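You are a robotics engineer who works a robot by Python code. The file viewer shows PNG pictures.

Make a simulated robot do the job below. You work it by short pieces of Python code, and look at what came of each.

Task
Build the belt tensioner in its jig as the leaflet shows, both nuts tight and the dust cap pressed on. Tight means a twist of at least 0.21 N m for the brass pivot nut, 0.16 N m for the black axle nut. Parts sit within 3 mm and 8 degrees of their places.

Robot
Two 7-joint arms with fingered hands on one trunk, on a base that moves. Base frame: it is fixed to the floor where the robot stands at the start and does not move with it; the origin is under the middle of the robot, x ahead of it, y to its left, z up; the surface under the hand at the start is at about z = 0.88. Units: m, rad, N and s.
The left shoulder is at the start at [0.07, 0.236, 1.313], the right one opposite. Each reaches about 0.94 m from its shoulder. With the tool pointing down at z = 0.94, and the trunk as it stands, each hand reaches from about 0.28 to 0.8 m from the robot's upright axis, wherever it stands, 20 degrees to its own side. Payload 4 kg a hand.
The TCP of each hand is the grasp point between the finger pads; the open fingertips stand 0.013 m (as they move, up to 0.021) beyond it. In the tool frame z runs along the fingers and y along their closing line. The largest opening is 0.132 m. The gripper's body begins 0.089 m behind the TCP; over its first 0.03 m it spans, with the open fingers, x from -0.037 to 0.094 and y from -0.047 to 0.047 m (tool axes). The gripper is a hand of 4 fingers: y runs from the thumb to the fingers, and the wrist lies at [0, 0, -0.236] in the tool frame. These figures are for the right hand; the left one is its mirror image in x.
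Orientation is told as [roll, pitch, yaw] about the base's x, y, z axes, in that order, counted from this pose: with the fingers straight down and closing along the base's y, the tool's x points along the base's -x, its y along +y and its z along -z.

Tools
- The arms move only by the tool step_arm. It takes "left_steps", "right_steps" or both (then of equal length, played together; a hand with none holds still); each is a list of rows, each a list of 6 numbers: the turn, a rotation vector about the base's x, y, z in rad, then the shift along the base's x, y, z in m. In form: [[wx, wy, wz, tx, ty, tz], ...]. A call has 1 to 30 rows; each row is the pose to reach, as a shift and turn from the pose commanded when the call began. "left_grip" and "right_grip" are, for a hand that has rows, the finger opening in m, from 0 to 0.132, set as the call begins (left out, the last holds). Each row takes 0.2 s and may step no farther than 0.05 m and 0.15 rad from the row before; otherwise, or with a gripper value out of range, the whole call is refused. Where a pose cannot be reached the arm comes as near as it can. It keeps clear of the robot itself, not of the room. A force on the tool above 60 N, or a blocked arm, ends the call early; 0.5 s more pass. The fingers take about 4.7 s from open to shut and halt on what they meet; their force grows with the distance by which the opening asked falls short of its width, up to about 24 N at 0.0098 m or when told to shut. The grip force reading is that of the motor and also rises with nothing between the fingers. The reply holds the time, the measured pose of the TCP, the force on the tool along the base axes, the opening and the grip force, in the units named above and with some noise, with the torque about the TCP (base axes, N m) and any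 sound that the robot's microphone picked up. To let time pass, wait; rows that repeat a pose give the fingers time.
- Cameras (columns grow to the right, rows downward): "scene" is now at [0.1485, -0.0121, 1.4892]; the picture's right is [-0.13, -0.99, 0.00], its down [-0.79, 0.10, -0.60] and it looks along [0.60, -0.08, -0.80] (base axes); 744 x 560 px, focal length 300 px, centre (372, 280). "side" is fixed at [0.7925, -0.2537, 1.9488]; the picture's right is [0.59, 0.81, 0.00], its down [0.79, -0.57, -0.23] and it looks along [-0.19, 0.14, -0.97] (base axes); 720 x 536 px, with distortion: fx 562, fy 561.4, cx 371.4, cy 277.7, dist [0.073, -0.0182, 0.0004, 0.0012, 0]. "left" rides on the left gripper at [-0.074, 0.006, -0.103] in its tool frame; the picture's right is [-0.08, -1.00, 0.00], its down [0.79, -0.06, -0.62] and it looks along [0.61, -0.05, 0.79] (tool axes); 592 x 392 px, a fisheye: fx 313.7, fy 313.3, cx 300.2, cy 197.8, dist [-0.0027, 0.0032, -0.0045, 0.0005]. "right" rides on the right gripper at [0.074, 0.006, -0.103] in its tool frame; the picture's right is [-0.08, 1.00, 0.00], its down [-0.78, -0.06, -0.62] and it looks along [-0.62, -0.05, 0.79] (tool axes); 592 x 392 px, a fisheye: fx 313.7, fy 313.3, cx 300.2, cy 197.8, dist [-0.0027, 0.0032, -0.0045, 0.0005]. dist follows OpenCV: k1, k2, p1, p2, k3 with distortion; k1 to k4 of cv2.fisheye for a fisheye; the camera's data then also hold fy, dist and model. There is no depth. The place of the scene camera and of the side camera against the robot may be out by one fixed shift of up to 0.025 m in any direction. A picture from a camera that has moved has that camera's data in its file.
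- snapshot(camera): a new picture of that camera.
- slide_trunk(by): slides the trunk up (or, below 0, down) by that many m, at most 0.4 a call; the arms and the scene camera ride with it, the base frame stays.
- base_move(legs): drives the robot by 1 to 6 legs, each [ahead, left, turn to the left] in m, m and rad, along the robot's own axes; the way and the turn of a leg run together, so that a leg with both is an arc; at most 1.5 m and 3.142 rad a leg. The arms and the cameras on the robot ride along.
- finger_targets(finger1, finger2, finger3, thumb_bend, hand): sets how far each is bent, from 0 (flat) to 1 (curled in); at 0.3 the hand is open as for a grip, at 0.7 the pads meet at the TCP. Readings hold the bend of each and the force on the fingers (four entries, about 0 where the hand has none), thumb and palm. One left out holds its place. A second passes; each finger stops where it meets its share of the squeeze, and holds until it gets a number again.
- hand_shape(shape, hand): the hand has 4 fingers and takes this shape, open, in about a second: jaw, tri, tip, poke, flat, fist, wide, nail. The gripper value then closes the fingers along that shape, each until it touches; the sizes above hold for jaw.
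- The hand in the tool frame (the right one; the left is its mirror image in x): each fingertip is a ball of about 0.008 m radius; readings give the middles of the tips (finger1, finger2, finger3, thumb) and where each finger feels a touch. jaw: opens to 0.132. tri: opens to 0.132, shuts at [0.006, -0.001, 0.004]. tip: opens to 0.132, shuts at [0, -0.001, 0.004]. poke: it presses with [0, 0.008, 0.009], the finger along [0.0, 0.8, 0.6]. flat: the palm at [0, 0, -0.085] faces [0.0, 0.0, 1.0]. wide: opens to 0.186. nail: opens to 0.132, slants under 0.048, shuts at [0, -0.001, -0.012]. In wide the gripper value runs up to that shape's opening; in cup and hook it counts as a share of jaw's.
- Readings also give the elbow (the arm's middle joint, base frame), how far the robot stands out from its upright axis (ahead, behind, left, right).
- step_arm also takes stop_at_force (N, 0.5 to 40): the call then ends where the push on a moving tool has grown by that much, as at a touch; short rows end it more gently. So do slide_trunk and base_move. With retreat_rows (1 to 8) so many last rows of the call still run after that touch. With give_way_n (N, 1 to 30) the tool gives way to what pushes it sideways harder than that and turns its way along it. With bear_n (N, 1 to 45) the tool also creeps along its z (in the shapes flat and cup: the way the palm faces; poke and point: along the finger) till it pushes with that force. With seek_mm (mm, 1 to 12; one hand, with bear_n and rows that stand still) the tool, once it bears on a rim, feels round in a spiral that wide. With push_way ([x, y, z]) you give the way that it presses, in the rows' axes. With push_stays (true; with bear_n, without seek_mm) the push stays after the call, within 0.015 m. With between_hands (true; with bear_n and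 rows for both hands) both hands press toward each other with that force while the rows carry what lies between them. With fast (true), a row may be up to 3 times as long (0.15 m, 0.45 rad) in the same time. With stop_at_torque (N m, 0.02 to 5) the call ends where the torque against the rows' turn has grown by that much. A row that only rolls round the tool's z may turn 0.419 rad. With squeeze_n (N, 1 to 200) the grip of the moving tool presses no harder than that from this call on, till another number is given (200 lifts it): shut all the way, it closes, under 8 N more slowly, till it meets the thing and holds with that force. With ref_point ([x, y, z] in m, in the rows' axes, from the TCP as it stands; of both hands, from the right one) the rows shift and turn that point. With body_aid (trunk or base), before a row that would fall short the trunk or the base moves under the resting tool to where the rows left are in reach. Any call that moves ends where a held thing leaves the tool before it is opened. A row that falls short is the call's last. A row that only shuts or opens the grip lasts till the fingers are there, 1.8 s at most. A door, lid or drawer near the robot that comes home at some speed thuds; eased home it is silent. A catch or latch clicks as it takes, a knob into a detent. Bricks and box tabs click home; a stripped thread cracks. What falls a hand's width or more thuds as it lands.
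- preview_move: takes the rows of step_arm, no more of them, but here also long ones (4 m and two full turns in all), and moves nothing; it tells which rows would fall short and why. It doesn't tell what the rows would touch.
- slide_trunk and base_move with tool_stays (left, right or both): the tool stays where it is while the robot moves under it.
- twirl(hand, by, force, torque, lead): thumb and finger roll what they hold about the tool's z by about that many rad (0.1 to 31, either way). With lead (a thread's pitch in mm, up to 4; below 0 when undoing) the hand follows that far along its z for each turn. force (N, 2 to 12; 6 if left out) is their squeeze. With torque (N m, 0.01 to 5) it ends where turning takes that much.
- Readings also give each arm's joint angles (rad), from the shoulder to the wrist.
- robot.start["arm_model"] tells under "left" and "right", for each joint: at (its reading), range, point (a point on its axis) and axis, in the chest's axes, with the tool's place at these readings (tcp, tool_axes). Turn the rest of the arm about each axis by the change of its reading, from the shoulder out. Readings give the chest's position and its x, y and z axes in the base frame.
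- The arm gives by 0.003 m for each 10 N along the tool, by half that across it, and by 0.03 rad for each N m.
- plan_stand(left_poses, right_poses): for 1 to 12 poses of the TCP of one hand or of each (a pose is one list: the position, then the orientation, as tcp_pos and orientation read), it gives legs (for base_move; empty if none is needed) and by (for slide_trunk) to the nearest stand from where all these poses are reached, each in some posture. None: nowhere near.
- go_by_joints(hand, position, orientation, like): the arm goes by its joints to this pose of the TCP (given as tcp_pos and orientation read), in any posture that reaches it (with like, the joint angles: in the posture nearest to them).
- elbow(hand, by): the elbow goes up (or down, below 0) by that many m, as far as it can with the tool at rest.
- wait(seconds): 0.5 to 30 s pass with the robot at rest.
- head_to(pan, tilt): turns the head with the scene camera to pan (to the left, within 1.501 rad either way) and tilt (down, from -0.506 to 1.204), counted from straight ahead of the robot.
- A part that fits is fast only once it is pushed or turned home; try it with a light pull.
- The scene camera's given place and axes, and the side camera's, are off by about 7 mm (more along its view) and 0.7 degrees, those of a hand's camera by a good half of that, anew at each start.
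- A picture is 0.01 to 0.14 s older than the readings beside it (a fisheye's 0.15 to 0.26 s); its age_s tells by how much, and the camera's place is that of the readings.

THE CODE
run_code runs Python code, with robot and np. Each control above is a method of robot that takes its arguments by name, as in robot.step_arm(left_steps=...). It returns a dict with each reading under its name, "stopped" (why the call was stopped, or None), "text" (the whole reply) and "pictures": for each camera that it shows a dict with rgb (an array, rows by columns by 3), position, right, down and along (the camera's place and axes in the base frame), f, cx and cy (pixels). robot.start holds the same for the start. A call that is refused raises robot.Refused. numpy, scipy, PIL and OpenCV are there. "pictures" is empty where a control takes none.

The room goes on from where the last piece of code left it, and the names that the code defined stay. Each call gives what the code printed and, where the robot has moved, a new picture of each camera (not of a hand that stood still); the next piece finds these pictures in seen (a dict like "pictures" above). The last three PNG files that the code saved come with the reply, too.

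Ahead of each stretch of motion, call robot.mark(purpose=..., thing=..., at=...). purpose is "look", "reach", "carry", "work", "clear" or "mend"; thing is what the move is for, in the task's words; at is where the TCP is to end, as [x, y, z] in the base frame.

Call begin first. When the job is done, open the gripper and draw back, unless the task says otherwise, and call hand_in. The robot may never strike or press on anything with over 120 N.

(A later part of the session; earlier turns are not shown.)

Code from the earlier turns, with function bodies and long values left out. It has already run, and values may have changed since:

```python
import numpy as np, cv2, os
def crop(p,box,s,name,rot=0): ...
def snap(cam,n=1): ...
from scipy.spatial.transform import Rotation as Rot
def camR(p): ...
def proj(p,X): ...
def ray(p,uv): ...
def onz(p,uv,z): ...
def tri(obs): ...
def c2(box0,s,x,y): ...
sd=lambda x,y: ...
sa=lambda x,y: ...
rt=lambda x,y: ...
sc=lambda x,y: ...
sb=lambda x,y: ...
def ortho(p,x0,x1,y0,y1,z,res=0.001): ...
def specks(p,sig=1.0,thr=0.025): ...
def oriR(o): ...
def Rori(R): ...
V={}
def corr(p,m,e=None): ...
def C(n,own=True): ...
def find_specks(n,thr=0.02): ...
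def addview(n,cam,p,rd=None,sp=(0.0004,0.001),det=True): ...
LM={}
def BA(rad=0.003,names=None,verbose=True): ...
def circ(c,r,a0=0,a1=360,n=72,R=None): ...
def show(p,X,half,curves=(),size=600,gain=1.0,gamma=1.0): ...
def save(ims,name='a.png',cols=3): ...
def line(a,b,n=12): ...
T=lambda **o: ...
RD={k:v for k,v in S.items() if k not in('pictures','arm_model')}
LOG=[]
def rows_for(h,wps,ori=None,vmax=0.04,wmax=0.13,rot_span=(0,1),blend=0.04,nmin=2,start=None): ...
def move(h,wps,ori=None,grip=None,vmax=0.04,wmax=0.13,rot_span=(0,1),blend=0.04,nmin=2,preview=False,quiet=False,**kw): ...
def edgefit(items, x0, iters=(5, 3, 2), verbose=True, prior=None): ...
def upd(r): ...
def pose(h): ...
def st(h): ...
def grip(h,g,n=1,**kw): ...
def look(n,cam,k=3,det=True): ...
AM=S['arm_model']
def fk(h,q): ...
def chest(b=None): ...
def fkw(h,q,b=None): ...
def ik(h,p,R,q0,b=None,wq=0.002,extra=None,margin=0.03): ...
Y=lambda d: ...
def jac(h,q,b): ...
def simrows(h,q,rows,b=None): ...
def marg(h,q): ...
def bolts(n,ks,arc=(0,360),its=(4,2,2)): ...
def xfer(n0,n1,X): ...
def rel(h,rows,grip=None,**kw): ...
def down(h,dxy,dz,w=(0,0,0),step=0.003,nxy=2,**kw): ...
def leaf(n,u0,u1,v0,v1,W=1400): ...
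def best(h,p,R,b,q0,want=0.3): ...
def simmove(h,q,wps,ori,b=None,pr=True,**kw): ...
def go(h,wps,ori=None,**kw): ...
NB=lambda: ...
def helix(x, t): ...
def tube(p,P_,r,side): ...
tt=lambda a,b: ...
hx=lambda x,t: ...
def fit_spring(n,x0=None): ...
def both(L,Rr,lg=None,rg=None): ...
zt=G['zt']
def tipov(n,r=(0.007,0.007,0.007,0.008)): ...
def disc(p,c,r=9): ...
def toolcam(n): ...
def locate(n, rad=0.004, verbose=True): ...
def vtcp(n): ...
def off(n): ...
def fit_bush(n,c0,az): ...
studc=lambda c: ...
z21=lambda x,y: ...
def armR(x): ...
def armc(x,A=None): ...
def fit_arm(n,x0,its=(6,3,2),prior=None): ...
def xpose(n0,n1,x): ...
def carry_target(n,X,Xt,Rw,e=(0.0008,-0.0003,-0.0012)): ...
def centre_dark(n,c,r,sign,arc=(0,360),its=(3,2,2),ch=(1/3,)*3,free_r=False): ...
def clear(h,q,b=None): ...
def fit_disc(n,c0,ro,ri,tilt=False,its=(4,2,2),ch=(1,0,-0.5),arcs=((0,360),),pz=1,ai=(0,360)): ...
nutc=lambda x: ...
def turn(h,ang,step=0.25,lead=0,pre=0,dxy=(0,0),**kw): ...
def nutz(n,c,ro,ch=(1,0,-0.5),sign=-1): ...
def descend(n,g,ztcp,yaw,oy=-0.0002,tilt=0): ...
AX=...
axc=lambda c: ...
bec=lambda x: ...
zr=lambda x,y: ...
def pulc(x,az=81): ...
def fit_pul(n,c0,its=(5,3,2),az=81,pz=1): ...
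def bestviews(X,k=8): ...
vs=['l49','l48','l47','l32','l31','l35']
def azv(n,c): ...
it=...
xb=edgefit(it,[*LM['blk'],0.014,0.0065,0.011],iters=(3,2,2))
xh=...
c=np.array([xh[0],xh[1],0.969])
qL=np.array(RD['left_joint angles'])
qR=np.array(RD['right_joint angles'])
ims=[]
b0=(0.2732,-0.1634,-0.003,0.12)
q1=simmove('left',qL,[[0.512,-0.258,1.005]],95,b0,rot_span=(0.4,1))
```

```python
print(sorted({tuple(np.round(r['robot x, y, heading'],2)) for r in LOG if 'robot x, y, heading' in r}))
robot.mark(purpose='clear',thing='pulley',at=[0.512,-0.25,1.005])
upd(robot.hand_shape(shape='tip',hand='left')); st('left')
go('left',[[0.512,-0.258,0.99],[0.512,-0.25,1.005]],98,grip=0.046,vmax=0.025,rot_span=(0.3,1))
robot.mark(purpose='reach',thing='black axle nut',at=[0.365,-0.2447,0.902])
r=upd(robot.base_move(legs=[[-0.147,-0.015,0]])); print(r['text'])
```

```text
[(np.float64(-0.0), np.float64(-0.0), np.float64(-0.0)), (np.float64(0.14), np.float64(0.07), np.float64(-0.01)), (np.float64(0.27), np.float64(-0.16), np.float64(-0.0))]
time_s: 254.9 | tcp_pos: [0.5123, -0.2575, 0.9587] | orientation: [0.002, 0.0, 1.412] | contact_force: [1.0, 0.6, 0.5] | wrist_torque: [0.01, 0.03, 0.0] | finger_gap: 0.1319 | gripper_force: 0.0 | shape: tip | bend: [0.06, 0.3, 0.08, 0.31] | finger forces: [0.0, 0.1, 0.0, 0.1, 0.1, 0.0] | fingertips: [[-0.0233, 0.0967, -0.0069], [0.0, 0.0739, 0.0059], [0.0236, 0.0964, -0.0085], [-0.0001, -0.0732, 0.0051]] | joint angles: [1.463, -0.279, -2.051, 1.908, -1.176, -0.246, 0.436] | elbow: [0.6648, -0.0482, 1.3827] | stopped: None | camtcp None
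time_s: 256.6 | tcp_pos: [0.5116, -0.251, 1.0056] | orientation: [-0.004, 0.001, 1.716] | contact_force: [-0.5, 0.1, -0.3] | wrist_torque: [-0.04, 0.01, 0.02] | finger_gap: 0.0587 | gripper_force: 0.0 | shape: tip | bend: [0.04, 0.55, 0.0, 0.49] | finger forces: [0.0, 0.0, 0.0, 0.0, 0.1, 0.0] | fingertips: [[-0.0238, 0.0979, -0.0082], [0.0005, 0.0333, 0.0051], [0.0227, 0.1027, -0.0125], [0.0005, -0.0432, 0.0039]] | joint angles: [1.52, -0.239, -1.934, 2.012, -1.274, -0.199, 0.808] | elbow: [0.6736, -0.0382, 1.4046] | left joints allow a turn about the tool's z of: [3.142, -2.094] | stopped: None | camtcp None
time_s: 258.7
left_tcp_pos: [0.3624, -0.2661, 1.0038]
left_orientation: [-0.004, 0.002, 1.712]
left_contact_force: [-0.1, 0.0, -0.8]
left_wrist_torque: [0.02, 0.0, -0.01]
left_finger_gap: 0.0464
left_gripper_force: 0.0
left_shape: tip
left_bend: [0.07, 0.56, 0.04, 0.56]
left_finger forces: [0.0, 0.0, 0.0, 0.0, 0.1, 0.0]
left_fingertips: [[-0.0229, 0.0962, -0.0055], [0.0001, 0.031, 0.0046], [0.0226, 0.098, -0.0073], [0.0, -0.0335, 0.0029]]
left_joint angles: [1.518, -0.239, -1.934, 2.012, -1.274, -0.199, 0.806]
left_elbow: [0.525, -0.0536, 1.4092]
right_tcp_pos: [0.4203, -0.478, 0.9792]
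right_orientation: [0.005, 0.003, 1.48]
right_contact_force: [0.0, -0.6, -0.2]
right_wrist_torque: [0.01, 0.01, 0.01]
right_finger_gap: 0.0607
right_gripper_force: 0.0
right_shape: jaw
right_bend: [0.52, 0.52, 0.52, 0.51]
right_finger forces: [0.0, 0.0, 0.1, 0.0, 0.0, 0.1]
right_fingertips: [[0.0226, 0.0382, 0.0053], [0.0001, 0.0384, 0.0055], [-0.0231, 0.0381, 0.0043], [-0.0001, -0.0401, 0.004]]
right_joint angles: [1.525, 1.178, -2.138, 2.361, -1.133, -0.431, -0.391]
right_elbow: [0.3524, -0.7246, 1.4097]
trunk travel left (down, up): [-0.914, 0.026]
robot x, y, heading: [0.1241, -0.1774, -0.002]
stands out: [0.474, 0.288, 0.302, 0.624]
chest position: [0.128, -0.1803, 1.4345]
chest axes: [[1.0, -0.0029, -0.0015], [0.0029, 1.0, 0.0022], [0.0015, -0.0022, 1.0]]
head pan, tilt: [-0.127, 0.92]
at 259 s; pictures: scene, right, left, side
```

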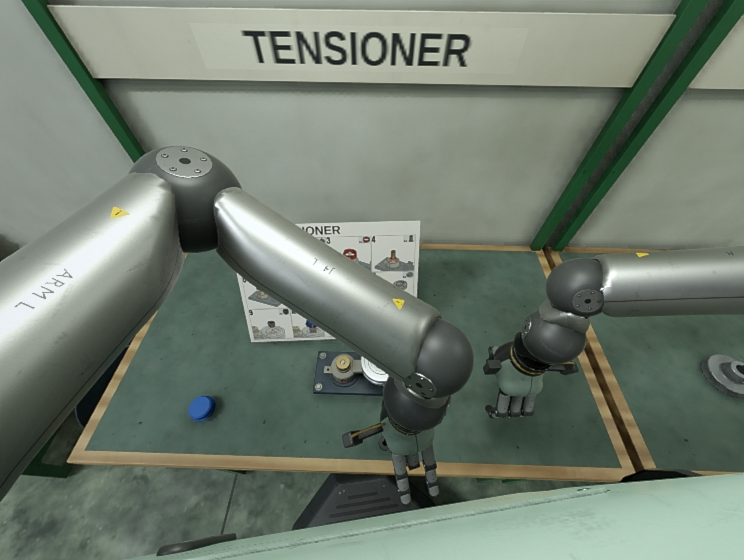

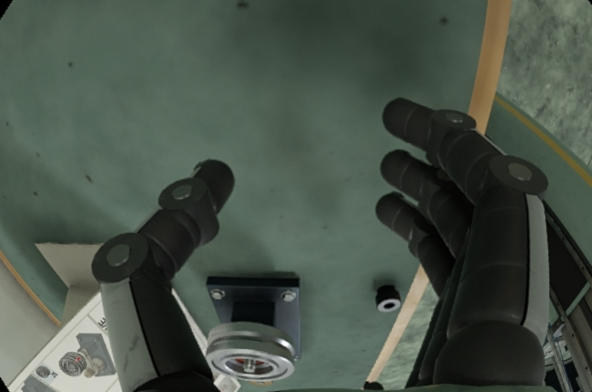

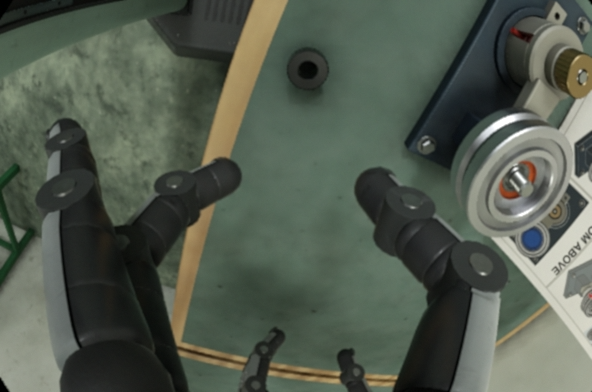

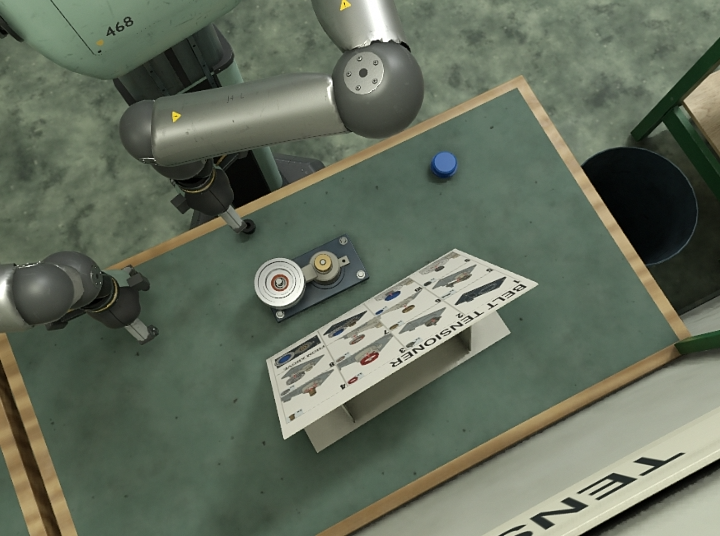

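```python
look('l50','left'); locate('l50'); bolts('l50',['bNR']); locate('l50'); look('r50','right'); locate('r50'); bolts('r50',['bNR','bFR']); locate('r50')
def fit_blk(n,c,pz=1,arcs=None,tilt=False):
    Rr=lambda x:Rot.from_rotvec([x[3],x[4],0]).as_matrix()
    it=[(n,lambda x:circ(x[:3],BRI,0,360,30,Rr(x)),1)]+[(n,lambda x,a=a:circ(x[:3],BRO,a[0],a[1],int((a[1]-a[0])/6),Rr(x)),a[2]) for a in arcs]
    return edgefit(it,[*c[:3],0,0],iters=(4,2,2),prior=[1,1,pz]+[0.2 if tilt else 1e-4]*2)
x=edgefit([('l50',lambda x:circ([x[0],x[1],0.9025],x[2]),1),('l50',lambda x:circ([x[0],x[1],0.9025],x[3]),1)],[*xb[:2],0.013,0.006])
save([show('l50',xb[:3],0.025,[circ([*x[:2],0.9025],x[2],n=36),circ([*x[:2],0.9025],x[3],n=18)],gain=1.8),show('r50',xb[:3],0.03,[circ([*x[:2],0.9025],x[2],n=36),circ([*x[:2],0.9025],x[3],n=18),circ([*x[:2],zt],0.0105,n=18)],gain=1.8),show('r50',[*AX[:2],0.96],0.055,[circ([*AX[:2],0.969],0.045),circ([*AX[:2],0.9722],0.005,n=12)])])
print(vtcp('l50')[0]); xk=x
```

```text
l50 camtcp [ 0.3635 -0.2666  1.0055] read [0.3624, -0.2661, 1.0038]
l50 located on 19 e [ 2.2  0.1 -1.9  0.3  0.2  0.7]
l50 bNR [-0.6 -0.2]
l50 located on 20 e [ 2.2  0.2 -1.5  0.9  0.3  0.4]
r50 camtcp [ 0.422  -0.478   0.9783] read [0.4203, -0.478, 0.9792]
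r50 located on 28 e [ 0.2  0.1  0.4  0.5 -0.5  0.1]
r50 bNR [-0.  -0.6]
r50 bFR [-0.2 -1. ]
r50 located on 30 e [ 0.2  0.1  0.4  0.6 -0.6  0.1]
fit [0.36556, -0.24463, 0.01407, 0.00636] n 134 med 0.2
[ 0.3657 -0.2662  1.0039]
at 259 s; pictures: a.png
```

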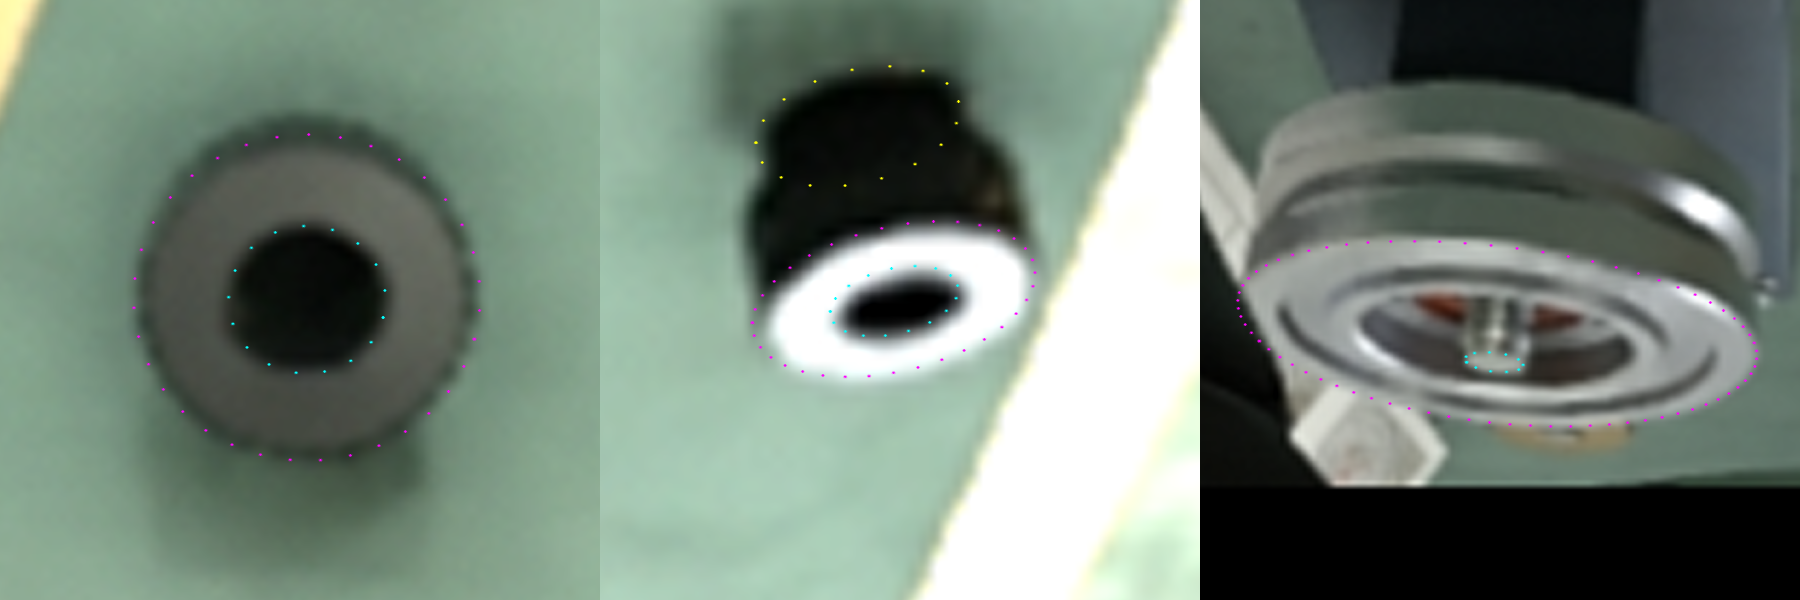

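```python
BK=np.array([0.3655,-0.2447,0.9025]); BRO=0.014; BRI=0.0063
go('left',[[BK[0]-0.002,BK[1],0.928]],150)
look('l51','left'); locate('l51')
a=azv('l51',BK)
def fit_blk(n,c,pz=1,tilt=False,near=True,far=(110,250),its=(4,2,2)):
    a=azv(n,np.array(c[:3])); Rr=lambda x:Rot.from_rotvec([x[3],x[4],0]).as_matrix()
    it=[(n,lambda x:circ(x[:3]-[0,0,0.0005],BRI,0,360,36,Rr(x)),1)]
    if far: it+=[(n,lambda x:circ(x[:3]-[0,0,0.001],BRO,a+far[0],a+far[1],24,Rr(x)),1)]
    if near: it+=[(n,lambda x:circ(x[:3]-[0,0,0.0005],BRO-0.0006,a-65,a+65,24,Rr(x)),-1)]
    fit_blk.it=it
    return edgefit(it,[*c[:3],0,0],iters=its,prior=[1,1,pz]+[0.2 if tilt else 1e-4]*2)
x=fit_blk('l51',BK,pz=1e-5); print(vtcp('l51')[0])
save([show('l51',BK,0.03,[i[1](x) for i in fit_blk.it],gain=1.8),cv2.resize(V['l51']['p']['rgb'],(906,600))],cols=2)
```

```text
time_s: 261.1 | tcp_pos: [0.3647, -0.2438, 0.9275] | orientation: [-0.001, -0.006, 2.614] | contact_force: [-0.2, -0.3, -0.5] | wrist_torque: [0.03, -0.01, -0.03] | finger_gap: 0.0464 | gripper_force: 0.0 | shape: tip | bend: [0.07, 0.56, 0.04, 0.56] | finger forces: [0.0, 0.0, 0.0, 0.1, 0.0, 0.1] | fingertips: [[-0.0229, 0.0962, -0.0055], [0.0001, 0.031, 0.0046], [0.0235, 0.0991, -0.0085], [0.0, -0.0335, 0.0029]] | joint angles: [1.295, -0.155, -2.033, 1.902, -1.264, -0.387, 1.538] | elbow: [0.5196, -0.0231, 1.3305] | left joints allow a turn about the tool's z of: [4.712, -1.396] | stopped: None | camtcp None
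l51 camtcp [ 0.365  -0.2439  0.9285] read [0.3647, -0.2438, 0.9275]
l51 located on 16 e [ 2.3  0.8 -1.4  0.6 -0.7  0.5]
fit [0.36522, -0.24462, 0.9025, -0.0, -0.0] n 86 med 0.21
[ 0.3674 -0.243   0.9271]
at 261 s; pictures: scene, left, side, a.png
```

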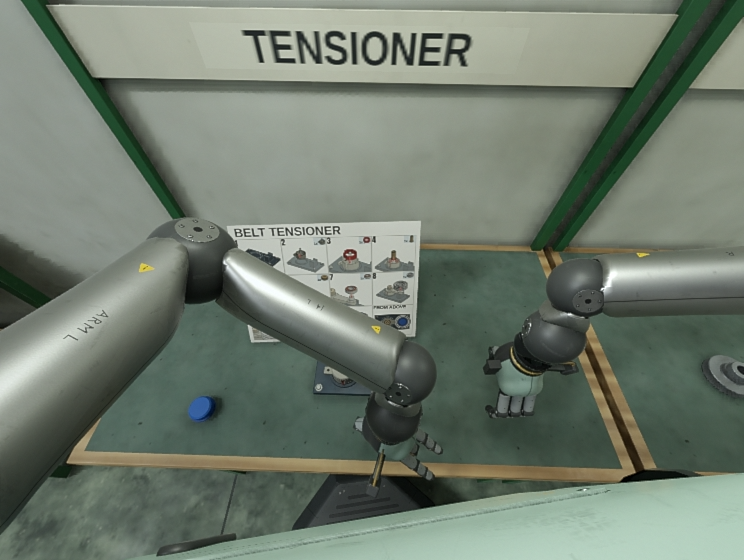

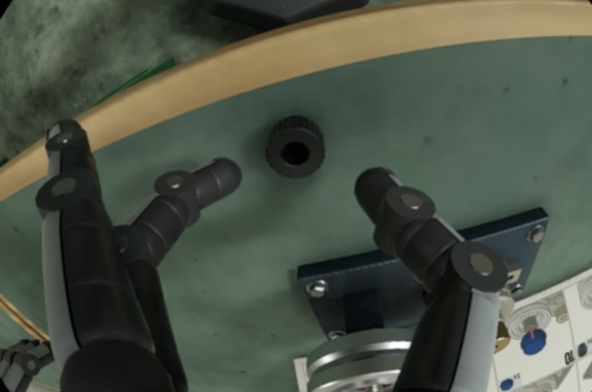

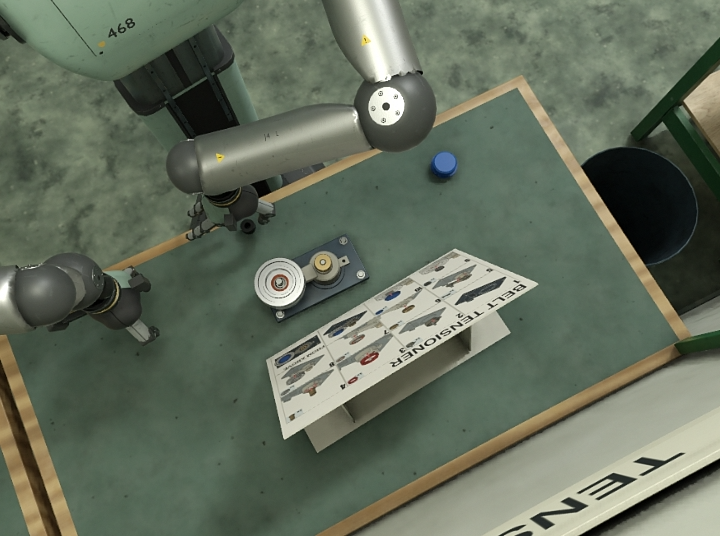

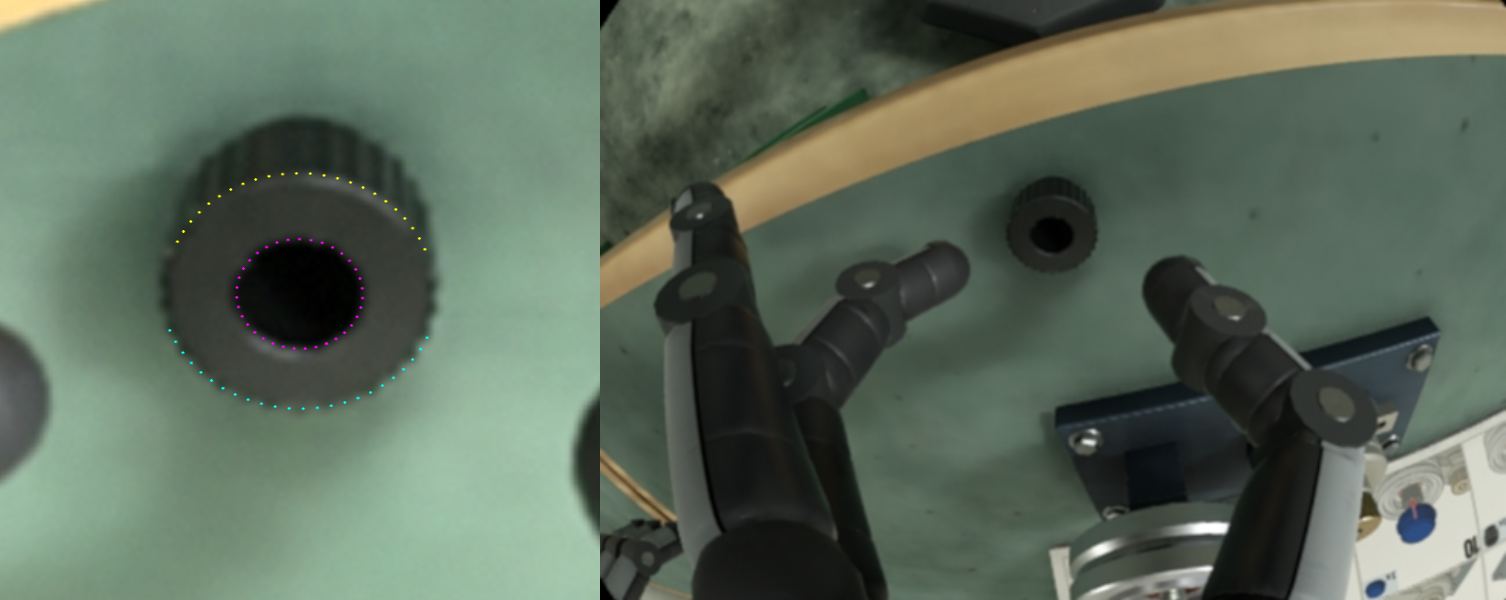

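```python
BK[:2]=x[:2]
descend('l51',BK,0.9015,150,oy=-0.0005)
look('l52','left'); locate('l52'); x=fit_blk('l52',BK,pz=1e-5); p,R=vtcp('l52'); off=R.T@(x[:3]-p); print('tcp',p,'nut in tool',off)
if abs(off[0])<0.0012 and abs(off[1])<0.0025 and -0.003<off[2]<0.0003:
    grip('left',0.0,squeeze_n=12)
    look('l53','left'); locate('l53'); x=fit_blk('l53',BK,pz=1e-5,far=(125,235)); p,R=vtcp('l53'); off=R.T@(x[:3]-p); print('tcp',p,'nut in tool',off); n='l53'
else: n='l52'
look('r53','right'); V['r53']['e']=V['r50']['e'].copy(); locate('r53')
save([show(n,BK,0.035,[i[1](x) for i in fit_blk.it],gain=1.8),show('r53',BK,0.035,gain=1.8)],cols=2)
```

```text
descend [-0.0024 -0.0021] -0.025576108554957955
time_s: 262.4 | tcp_pos: [0.362, -0.2466, 0.9019] | orientation: [0.004, 0.002, 2.621] | contact_force: [-0.5, 0.4, 0.2] | wrist_torque: [-0.01, -0.01, -0.01] | finger_gap: 0.0464 | gripper_force: 0.0 | shape: tip | bend: [0.07, 0.56, 0.01, 0.56] | finger forces: [0.0, 0.1, 0.0, 0.0, 0.0, 0.0] | fingertips: [[-0.0229, 0.0962, -0.0055], [0.0001, 0.031, 0.0046], [0.0227, 0.1017, -0.0119], [0.0, -0.0335, 0.0029]] | joint angles: [1.258, -0.168, -2.086, 1.85, -1.204, -0.426, 1.503] | elbow: [0.5142, -0.0288, 1.3166] | left joints allow a turn about the tool's z of: [4.712, -1.571] | stopped: None | camtcp None
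l52 camtcp [ 0.3624 -0.2471  0.9028] read [0.362, -0.2466, 0.9019]
l52 located on 13 e [1.2 1.5 0.3 0.8 0.3 0.7]
fit [0.36512, -0.24449, 0.9025, -0.0, 0.0] n 88 med 0.22
tcp [ 0.3635 -0.2454  0.9031] nut in tool [ 0.0009 -0.0016  0.0006]
r53 camtcp [ 0.4233 -0.4774  0.9778] read [0.4226, -0.4774, 0.9797]
r53 located on 23 e [ 0.7 -0.1  0.1  0.9  1.1  0.3]
at 262 s; pictures: scene, left, side, a.png
```

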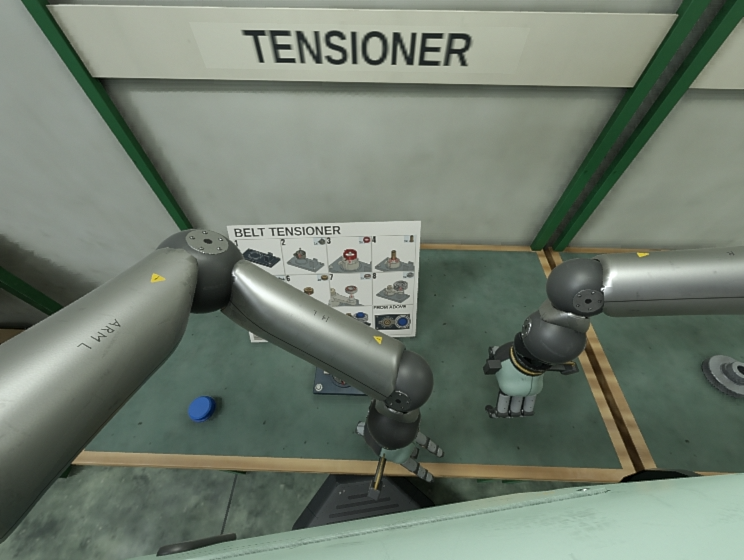

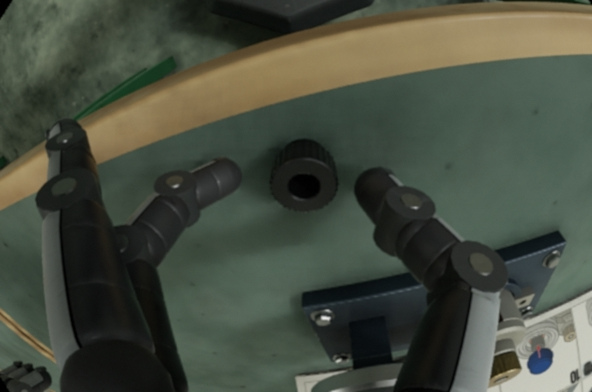

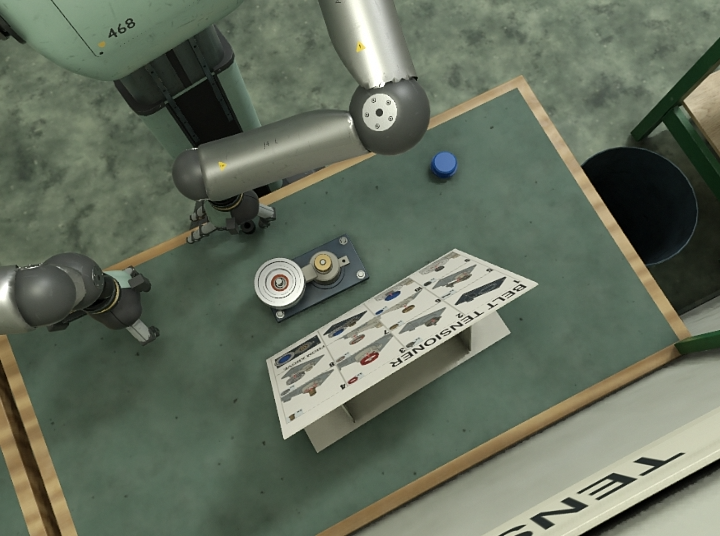

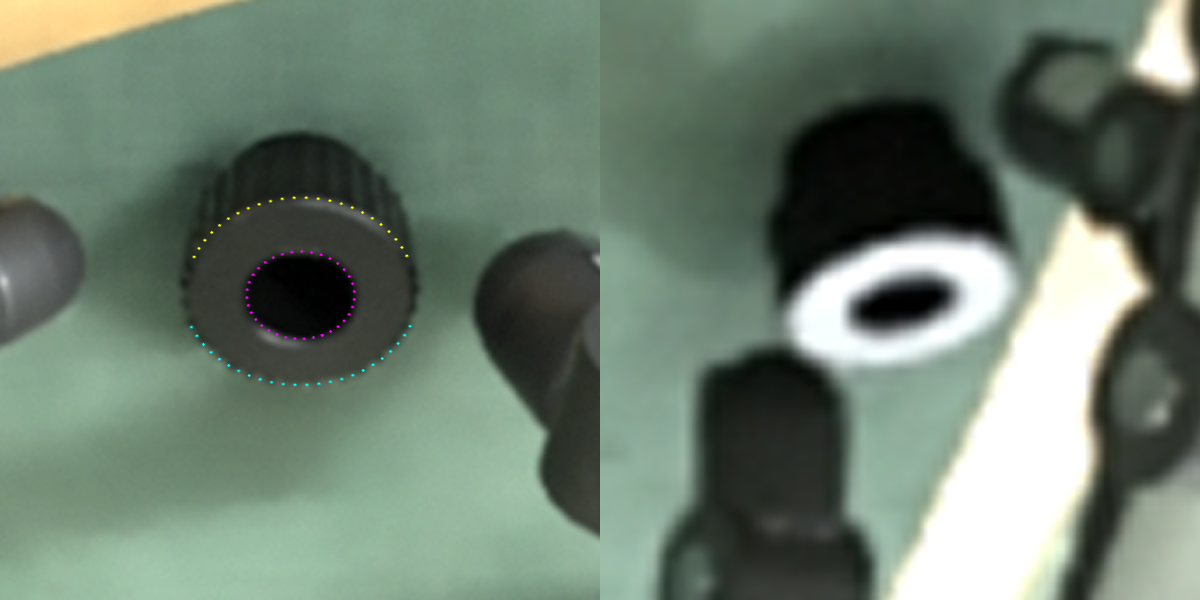

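```python
bolts('l52',['bNR','bNL']); locate('l52'); x=fit_blk('l52',BK,pz=1e-5); p,R=vtcp('l52'); off=R.T@(x[:3]-p); print('tcp',p,'nut in tool',off)
d=R@(off-np.array([0,-0.0006,-0.001])); print(d)
assert np.linalg.norm(d)<0.003
rel('left',[d,d,d,d,d],grip=0.0,squeeze_n=12)
look('l53','left'); locate('l53'); bolts('l53',['bNR','bNL']); locate('l53'); x=fit_blk('l53',BK,pz=1e-5,far=(125,235)); p,R=vtcp('l53'); off=R.T@(x[:3]-p); print('tcp',p,'nut in tool',off); n='l53'; x53=x.copy()
look('r53','right'); V['r53']['e']=V['r50']['e'].copy(); locate('r53')
save([show(n,BK,0.035,[i[1](x) for i in fit_blk.it],gain=1.8),show('r53',BK,0.035,gain=1.8)],cols=2)
```

```text
l52 bNR [-1.1 -0.3]
l52 bNL [-1.5 -0.8]
l52 located on 15 e [ 1.1  1.5  0.4  1.2 -0.   0.8]
fit [0.36517, -0.24448, 0.9025, -0.0, -0.0] n 88 med 0.2
tcp [ 0.3635 -0.2454  0.9032] nut in tool [ 0.001  -0.0016  0.0007]
[ 0.0014  0.0004 -0.0017]
time_s: 263.9 | tcp_pos: [0.3644, -0.2469, 0.9014] | orientation: [0.004, 0.004, 2.623] | contact_force: [-0.9, 0.5, 0.8] | mean force: [-0.13, 0.14, 0.23] | wrist_torque: [-0.01, -0.04, 0.0] | finger_gap: 0.0254 | gripper_force: 12.3 | shape: tip | bend: [0.04, 0.63, 0.04, 0.62] | finger forces: [0.0, 4.8, 0.0, 0.0, 4.9, 0.1] | fingertips: [[-0.0238, 0.0994, -0.0094], [0.0007, 0.019, 0.0054], [0.0238, 0.0997, -0.0097], [-0.0011, -0.0211, 0.0029]] | touch: [-, [0.0012, 0.0138, 0.0047], -, [-0.001, -0.0138, 0.0027]] | joint angles: [1.257, -0.166, -2.087, 1.845, -1.199, -0.428, 1.496] | elbow: [0.5126, -0.0244, 1.3167] | left joints allow a turn about the tool's z of: [4.538, -1.571] | stopped: None | camtcp None
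l53 camtcp [ 0.3627 -0.2465  0.901 ] read [0.3644, -0.2469, 0.9014]
l53 located on 11 e [ 2.3  1.  -1.4  0.5  0.8  0.1]
l53 bNR [-1.   0.1]
l53 bNL [-1.7 -0.7]
l53 located on 13 e [ 2.3  0.9 -1.3  0.9  0.5  0.2]
fit [0.36422, -0.24637, 0.9025, -0.0, 0.0] n 89 med 0.17
tcp [ 0.3649 -0.2455  0.8996] nut in tool [-0.0002  0.0011 -0.0029]
r53 camtcp [ 0.4232 -0.4775  0.9777] read [0.4225, -0.4775, 0.9796]
r53 located on 24 e [0.9 0.2 0.2 0.5 1.2 0.2]
at 264 s; pictures: scene, left, side, a.png
```

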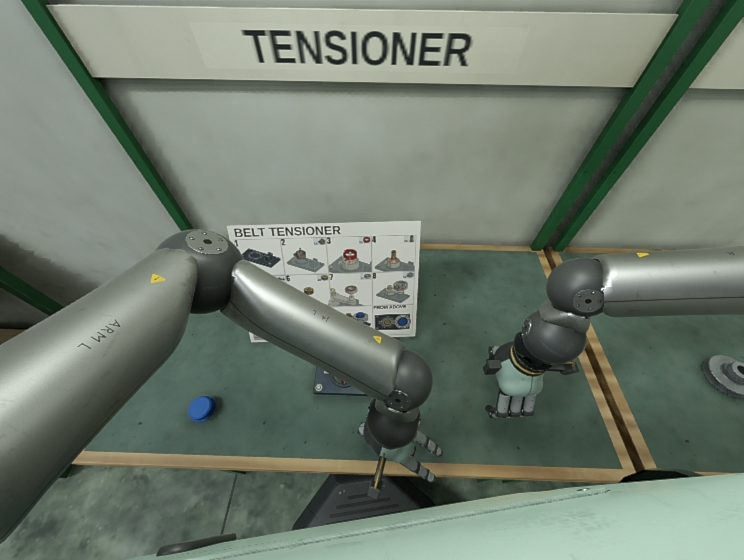

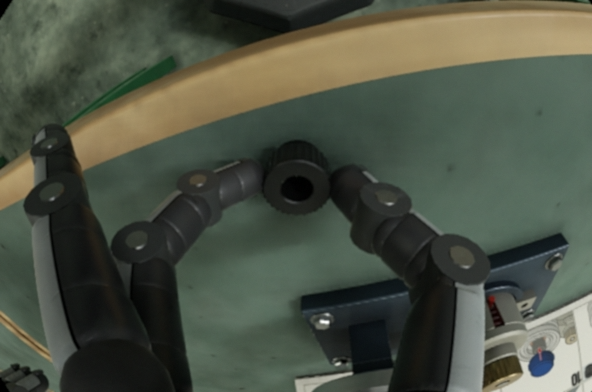

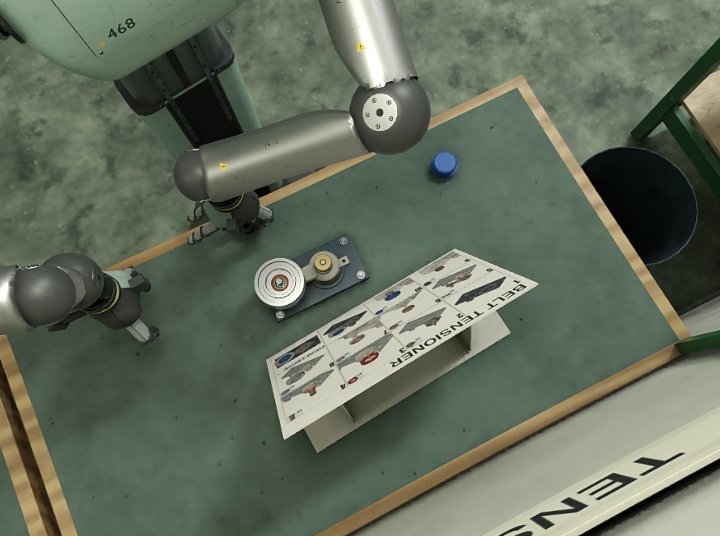

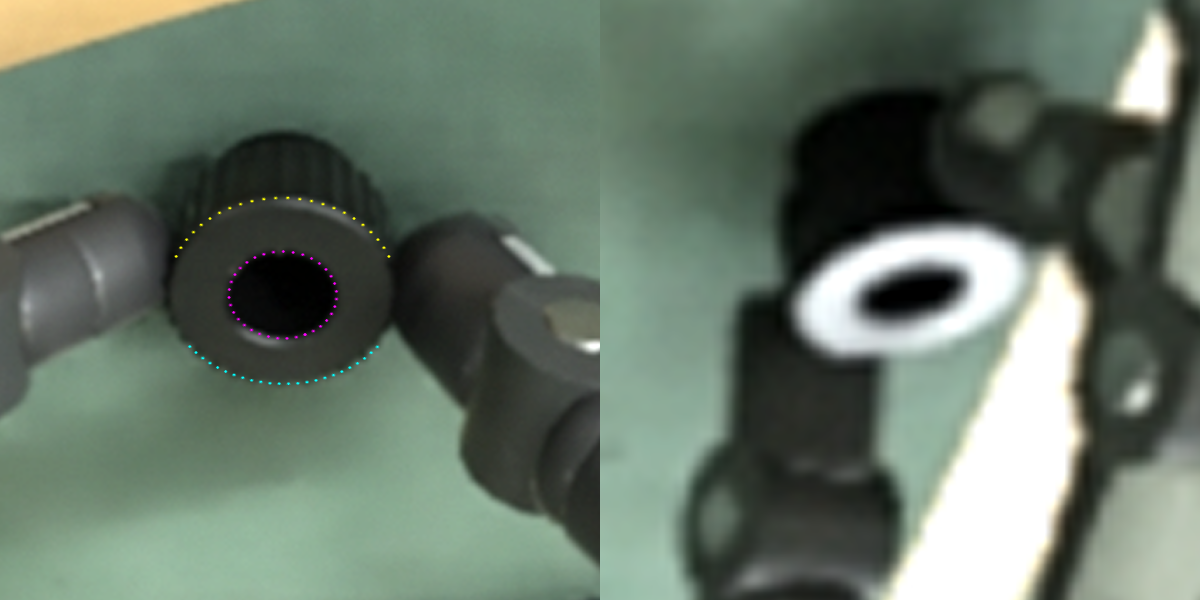

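```python
print([(r['time_s'],r['left_gripper_force'],r['left_finger forces']) for r in LOG if r.get('left_shape')=='tip' and r['left_gripper_force']>10][-12:])
robot.mark(purpose='carry',thing='black axle nut',at=[AX[0],AX[1],0.982])
Rw=Rot.from_rotvec([0,0,np.radians(60)]).as_matrix()
pt,Rt=carry_target('l53',x53[:3],[AX[0],AX[1],1.003],Rw,e=(0.0018,0.0005,-0.0012)); print(pt)
p0=pose('left')[0]
go('left',[[p0[0],p0[1],0.96],[p0[0]+0.035,p0[1]-0.003,1.012],[pt[0]-0.01,pt[1],1.012],pt],Rt,vmax=0.03,rot_span=(0.1,0.95))
look('l54','left'); locate('l54')
X=xfer('l53','l54',x53[:3]); print(X)
x=fit_blk('l54',np.ravel(X),pz=0.001,far=(125,235),tilt=True)
look('r54','right'); V['r54']['e']=V['r53']['e'].copy(); locate('r54')
save([show('l54',[*AX[:2],0.985],0.045,[i[1](x) for i in fit_blk.it]+[circ([*AX[:2],0.9722],0.005,n=14),circ([*AX[:2],0.969],0.045)],gain=1.3,size=800),show('r54',[*AX[:2],0.975],0.05,gain=1.5,size=800)],cols=2)
```

```text
[(112.0, 11.7, [0.0, 10.4, 0.1, 0.1, 10.4, 0.1]), (115.0, 12.0, [0.1, 11.7, 0.1, 0.0, 10.4, 0.0]), (118.4, 11.8, [0.0, 11.1, 0.0, 0.0, 11.7, 0.1]), (207.0, 20.5, [0.0, 17.9, 0.1, 0.1, 18.7, 0.0]), (211.1, 19.8, [0.0, 18.4, 0.0, 0.0, 19.2, 0.0]), (214.1, 20.2, [0.0, 18.8, 0.0, 0.0, 19.8, 0.1]), (216.2, 19.7, [0.0, 19.7, 0.1, 0.0, 20.6, 0.1]), (226.1, 11.1, [0.0, 10.9, 0.1, 0.0, 12.3, 0.1]), (229.9, 11.8, [0.1, 11.1, 0.1, 0.0, 11.1, 0.0]), (231.1, 12.2, [0.0, 11.1, 0.0, 0.0, 11.1, 0.0]), (234.2, 11.9, [0.0, 11.2, 0.0, 0.1, 11.4, 0.0]), (263.9, 12.3, [0.0, 4.8, 0.0, 0.0, 4.9, 0.1])]
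[ 0.5114 -0.2569  1.0013]
time_s: 266.8 | tcp_pos: [0.5113, -0.2566, 1.0007] | orientation: [-0.003, 0.005, -2.619] | contact_force: [0.0, 1.0, -0.1] | wrist_torque: [0.03, 0.03, 0.03] | finger_gap: 0.0247 | gripper_force: 11.9 | shape: tip | bend: [0.26, 0.63, 0.27, 0.63] | finger forces: [0.0, 9.9, 0.1, 0.1, 9.8, 0.1] | fingertips: [[-0.0233, 0.078, 0.0026], [-0.0013, 0.0194, 0.0051], [0.0231, 0.0767, 0.0043], [-0.0011, -0.0211, 0.0029]] | touch: [-, [0.0004, 0.0137, 0.0039], -, [-0.0013, -0.014, 0.0032]] | joint angles: [1.536, -0.063, -1.92, 1.707, -1.236, -0.086, 2.288] | elbow: [0.5414, 0.0063, 1.4137] | left joints allow a turn about the tool's z of: [3.84, -0.698] | stopped: None | camtcp None
l54 camtcp [ 0.5119 -0.258   1.001 ] read [0.5113, -0.2566, 1.0007]
l54 located on 16 e [-2.3  2.5  1.5 -0.5  2.3  2.9]
[ 0.5099 -0.2567  1.0053]
fit [0.51005, -0.25626, 1.00565, -0.01859, 0.01127] n 82 med 0.3
r54 camtcp [ 0.4232 -0.4775  0.9777] read [0.4226, -0.4775, 0.9796]
r54 located on 25 e [ 0.9  0.1  0.1  0.8  1.1 -0.2]
at 267 s; pictures: scene, left, side, a.png
```

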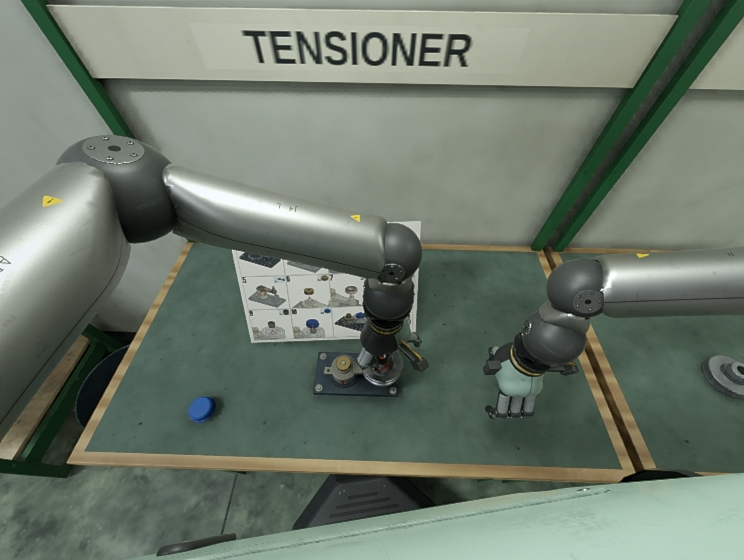

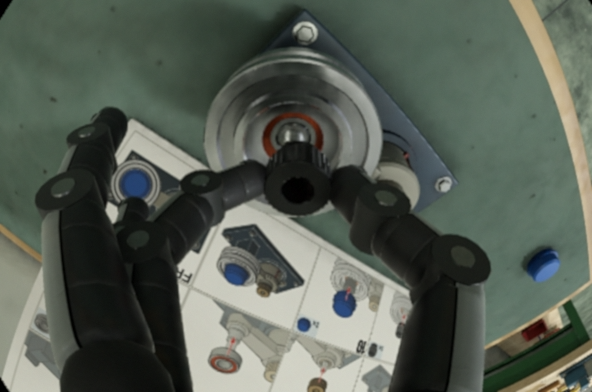

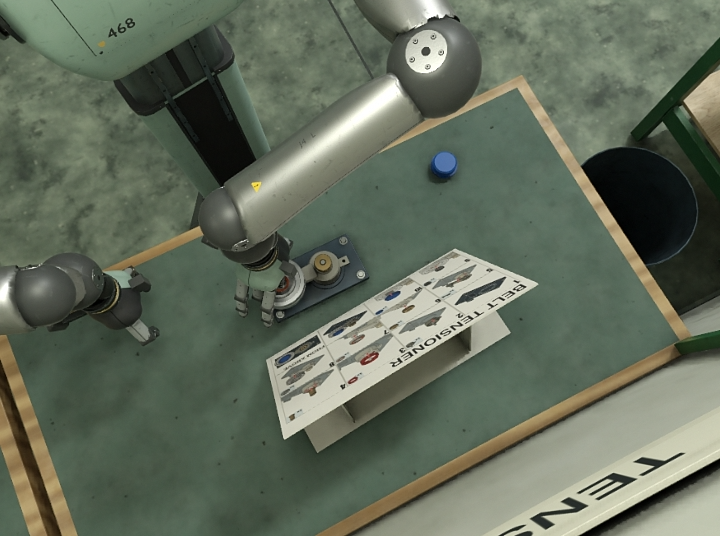

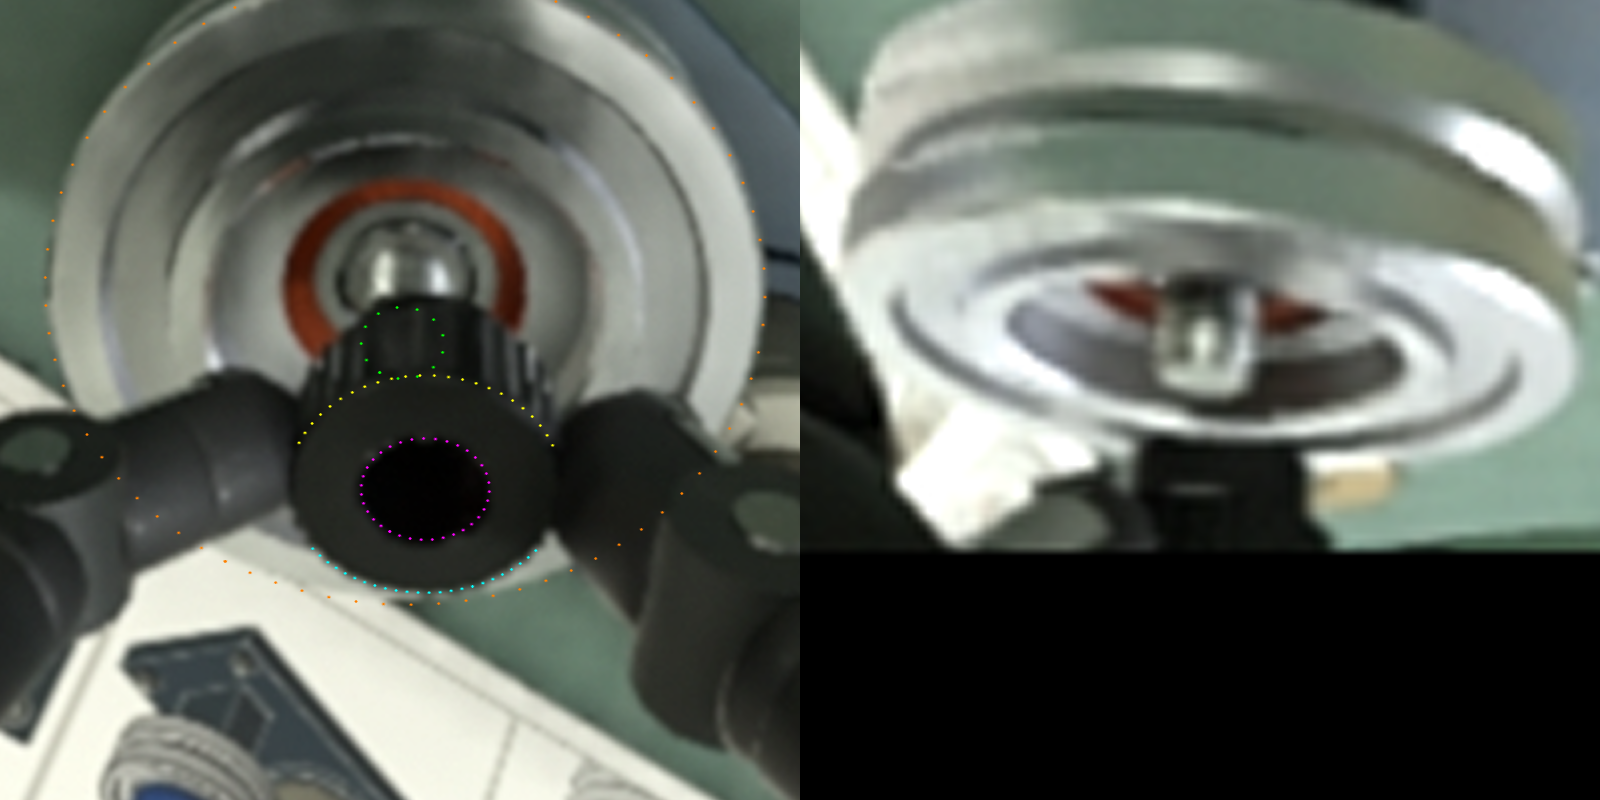

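```python
bolts('l54',['bNR','bNL']); locate('l54')
OR=(1,-1,0)
# reference radii from l49
xo=edgefit([('l49',lambda x:circ([x[0],x[1],0.9565],x[2],81-120,81+120,40),1,OR)],[*AX[:2],0.012],iters=(3,2))
a=azv('l54',np.array([*AX[:2],0.96]))
xo2=edgefit([('l54',lambda x:circ([x[0],x[1],0.9565],x[2],a-105,a+105,40),1,OR)],[*AX[:2],0.012],iters=(3,2),prior=[1,1,1e-4])
xp2=edgefit([('l54',lambda x:circ(x[:3],0.045,a-115,a-60,20),-1),('l54',lambda x:circ(x[:3],0.045,a+60,a+110,20),-1),('l54',lambda x:circ(x[:3],0.045,a+188,a+203,8),-1),('l54',lambda x:circ(x[:3]+[0,0,-0.012],xo[2],a-105,a+105,40),1,OR)],[*AX[:2],0.9685],iters=(3,2))
x=fit_blk('l54',np.ravel(xfer('l53','l54',x53[:3])),pz=0.001,far=(140,220),near=False); x54=x.copy()
print('tcp',vtcp('l54')[0])
def blkc(x): return [circ(x[:3]-[0,0,0.0212],0.0102,n=30),circ(x[:3]-[0,0,0.0135],0.014,n=36),circ(x[:3]-[0,0,0.001],0.014,n=36)]
save([show('l54',[*AX[:2],0.985],0.03,blkc(x)+[circ([*xo2[:2],0.9565],xo2[2])],gain=2,size=800),show('r54',[*AX[:2],0.98],0.028,blkc(x)+[circ([*AX[:2],0.9712],0.006,n=20)],gain=1.5,gamma=0.7,size=800)],cols=2)
```

```text
l54 bNR [-0.2 -0.4]
l54 bNL [-0.1 -0.8]
l54 located on 18 e [-2.4  2.7  1.5 -0.8  2.1  2.7]
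fit [0.51332, -0.25811, 0.01211] n 40 med 0.08
fit [0.51318, -0.25739, 0.01208] n 43 med 0.09
fit [0.51372, -0.25708, 0.96716] n 84 med 0.2
fit [0.51112, -0.25543, 1.00401, -0.0, 0.0] n 65 med 0.34
tcp [ 0.5092 -0.2552  1.0024]
at 267 s; pictures: a.png
```

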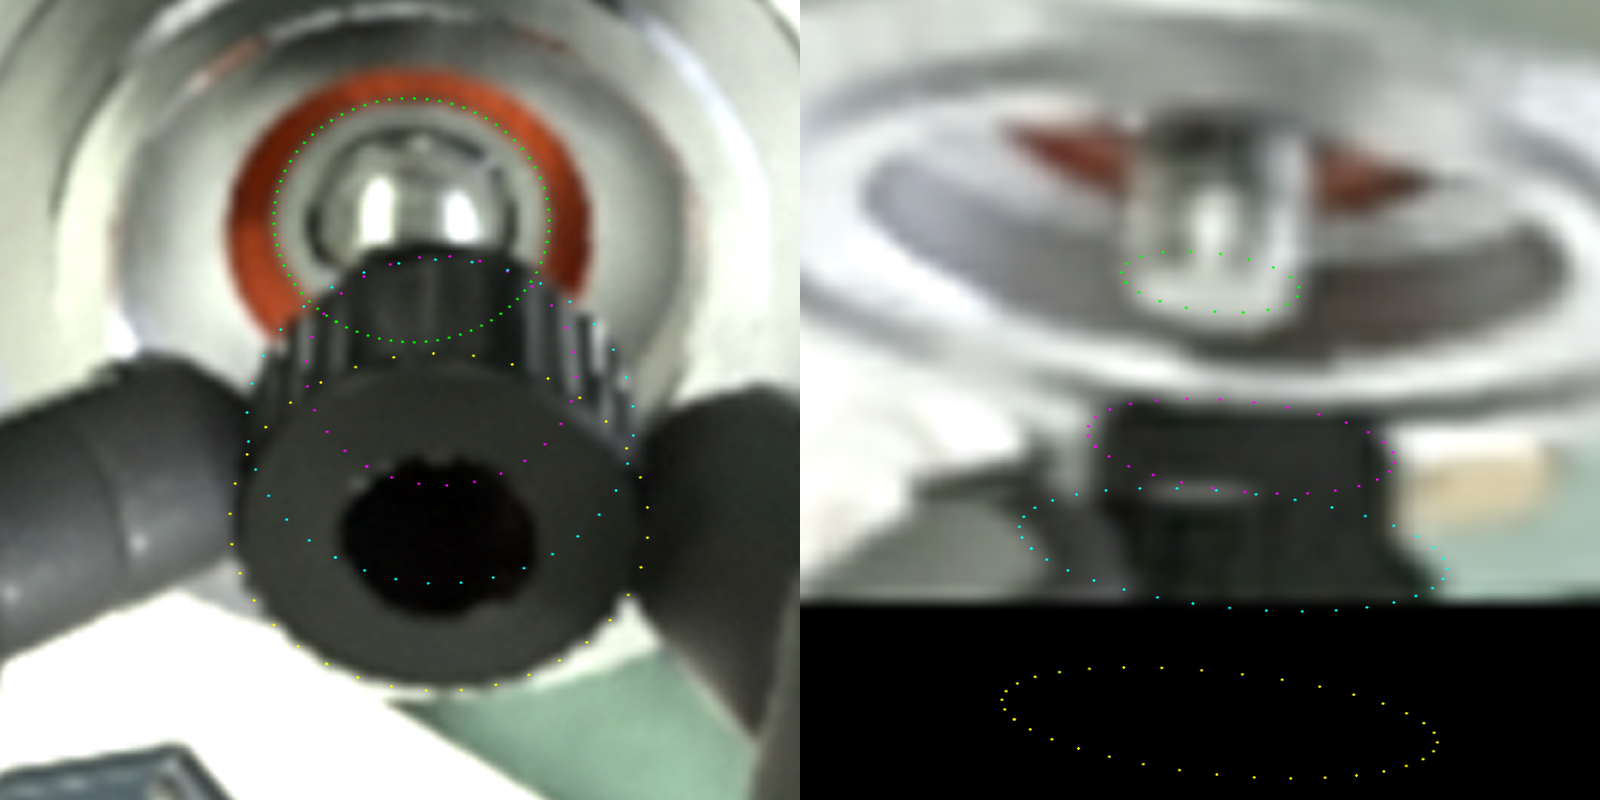

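```python
c=proj(C('l53'),x53[:3])[0]-[0,8]
save([show('l53',c,48,blkc(x53),gain=2,size=800),show('l54',c,48,blkc(x54),gain=2,size=800)],cols=2)
```

```text
at 267 s; pictures: a.png
```

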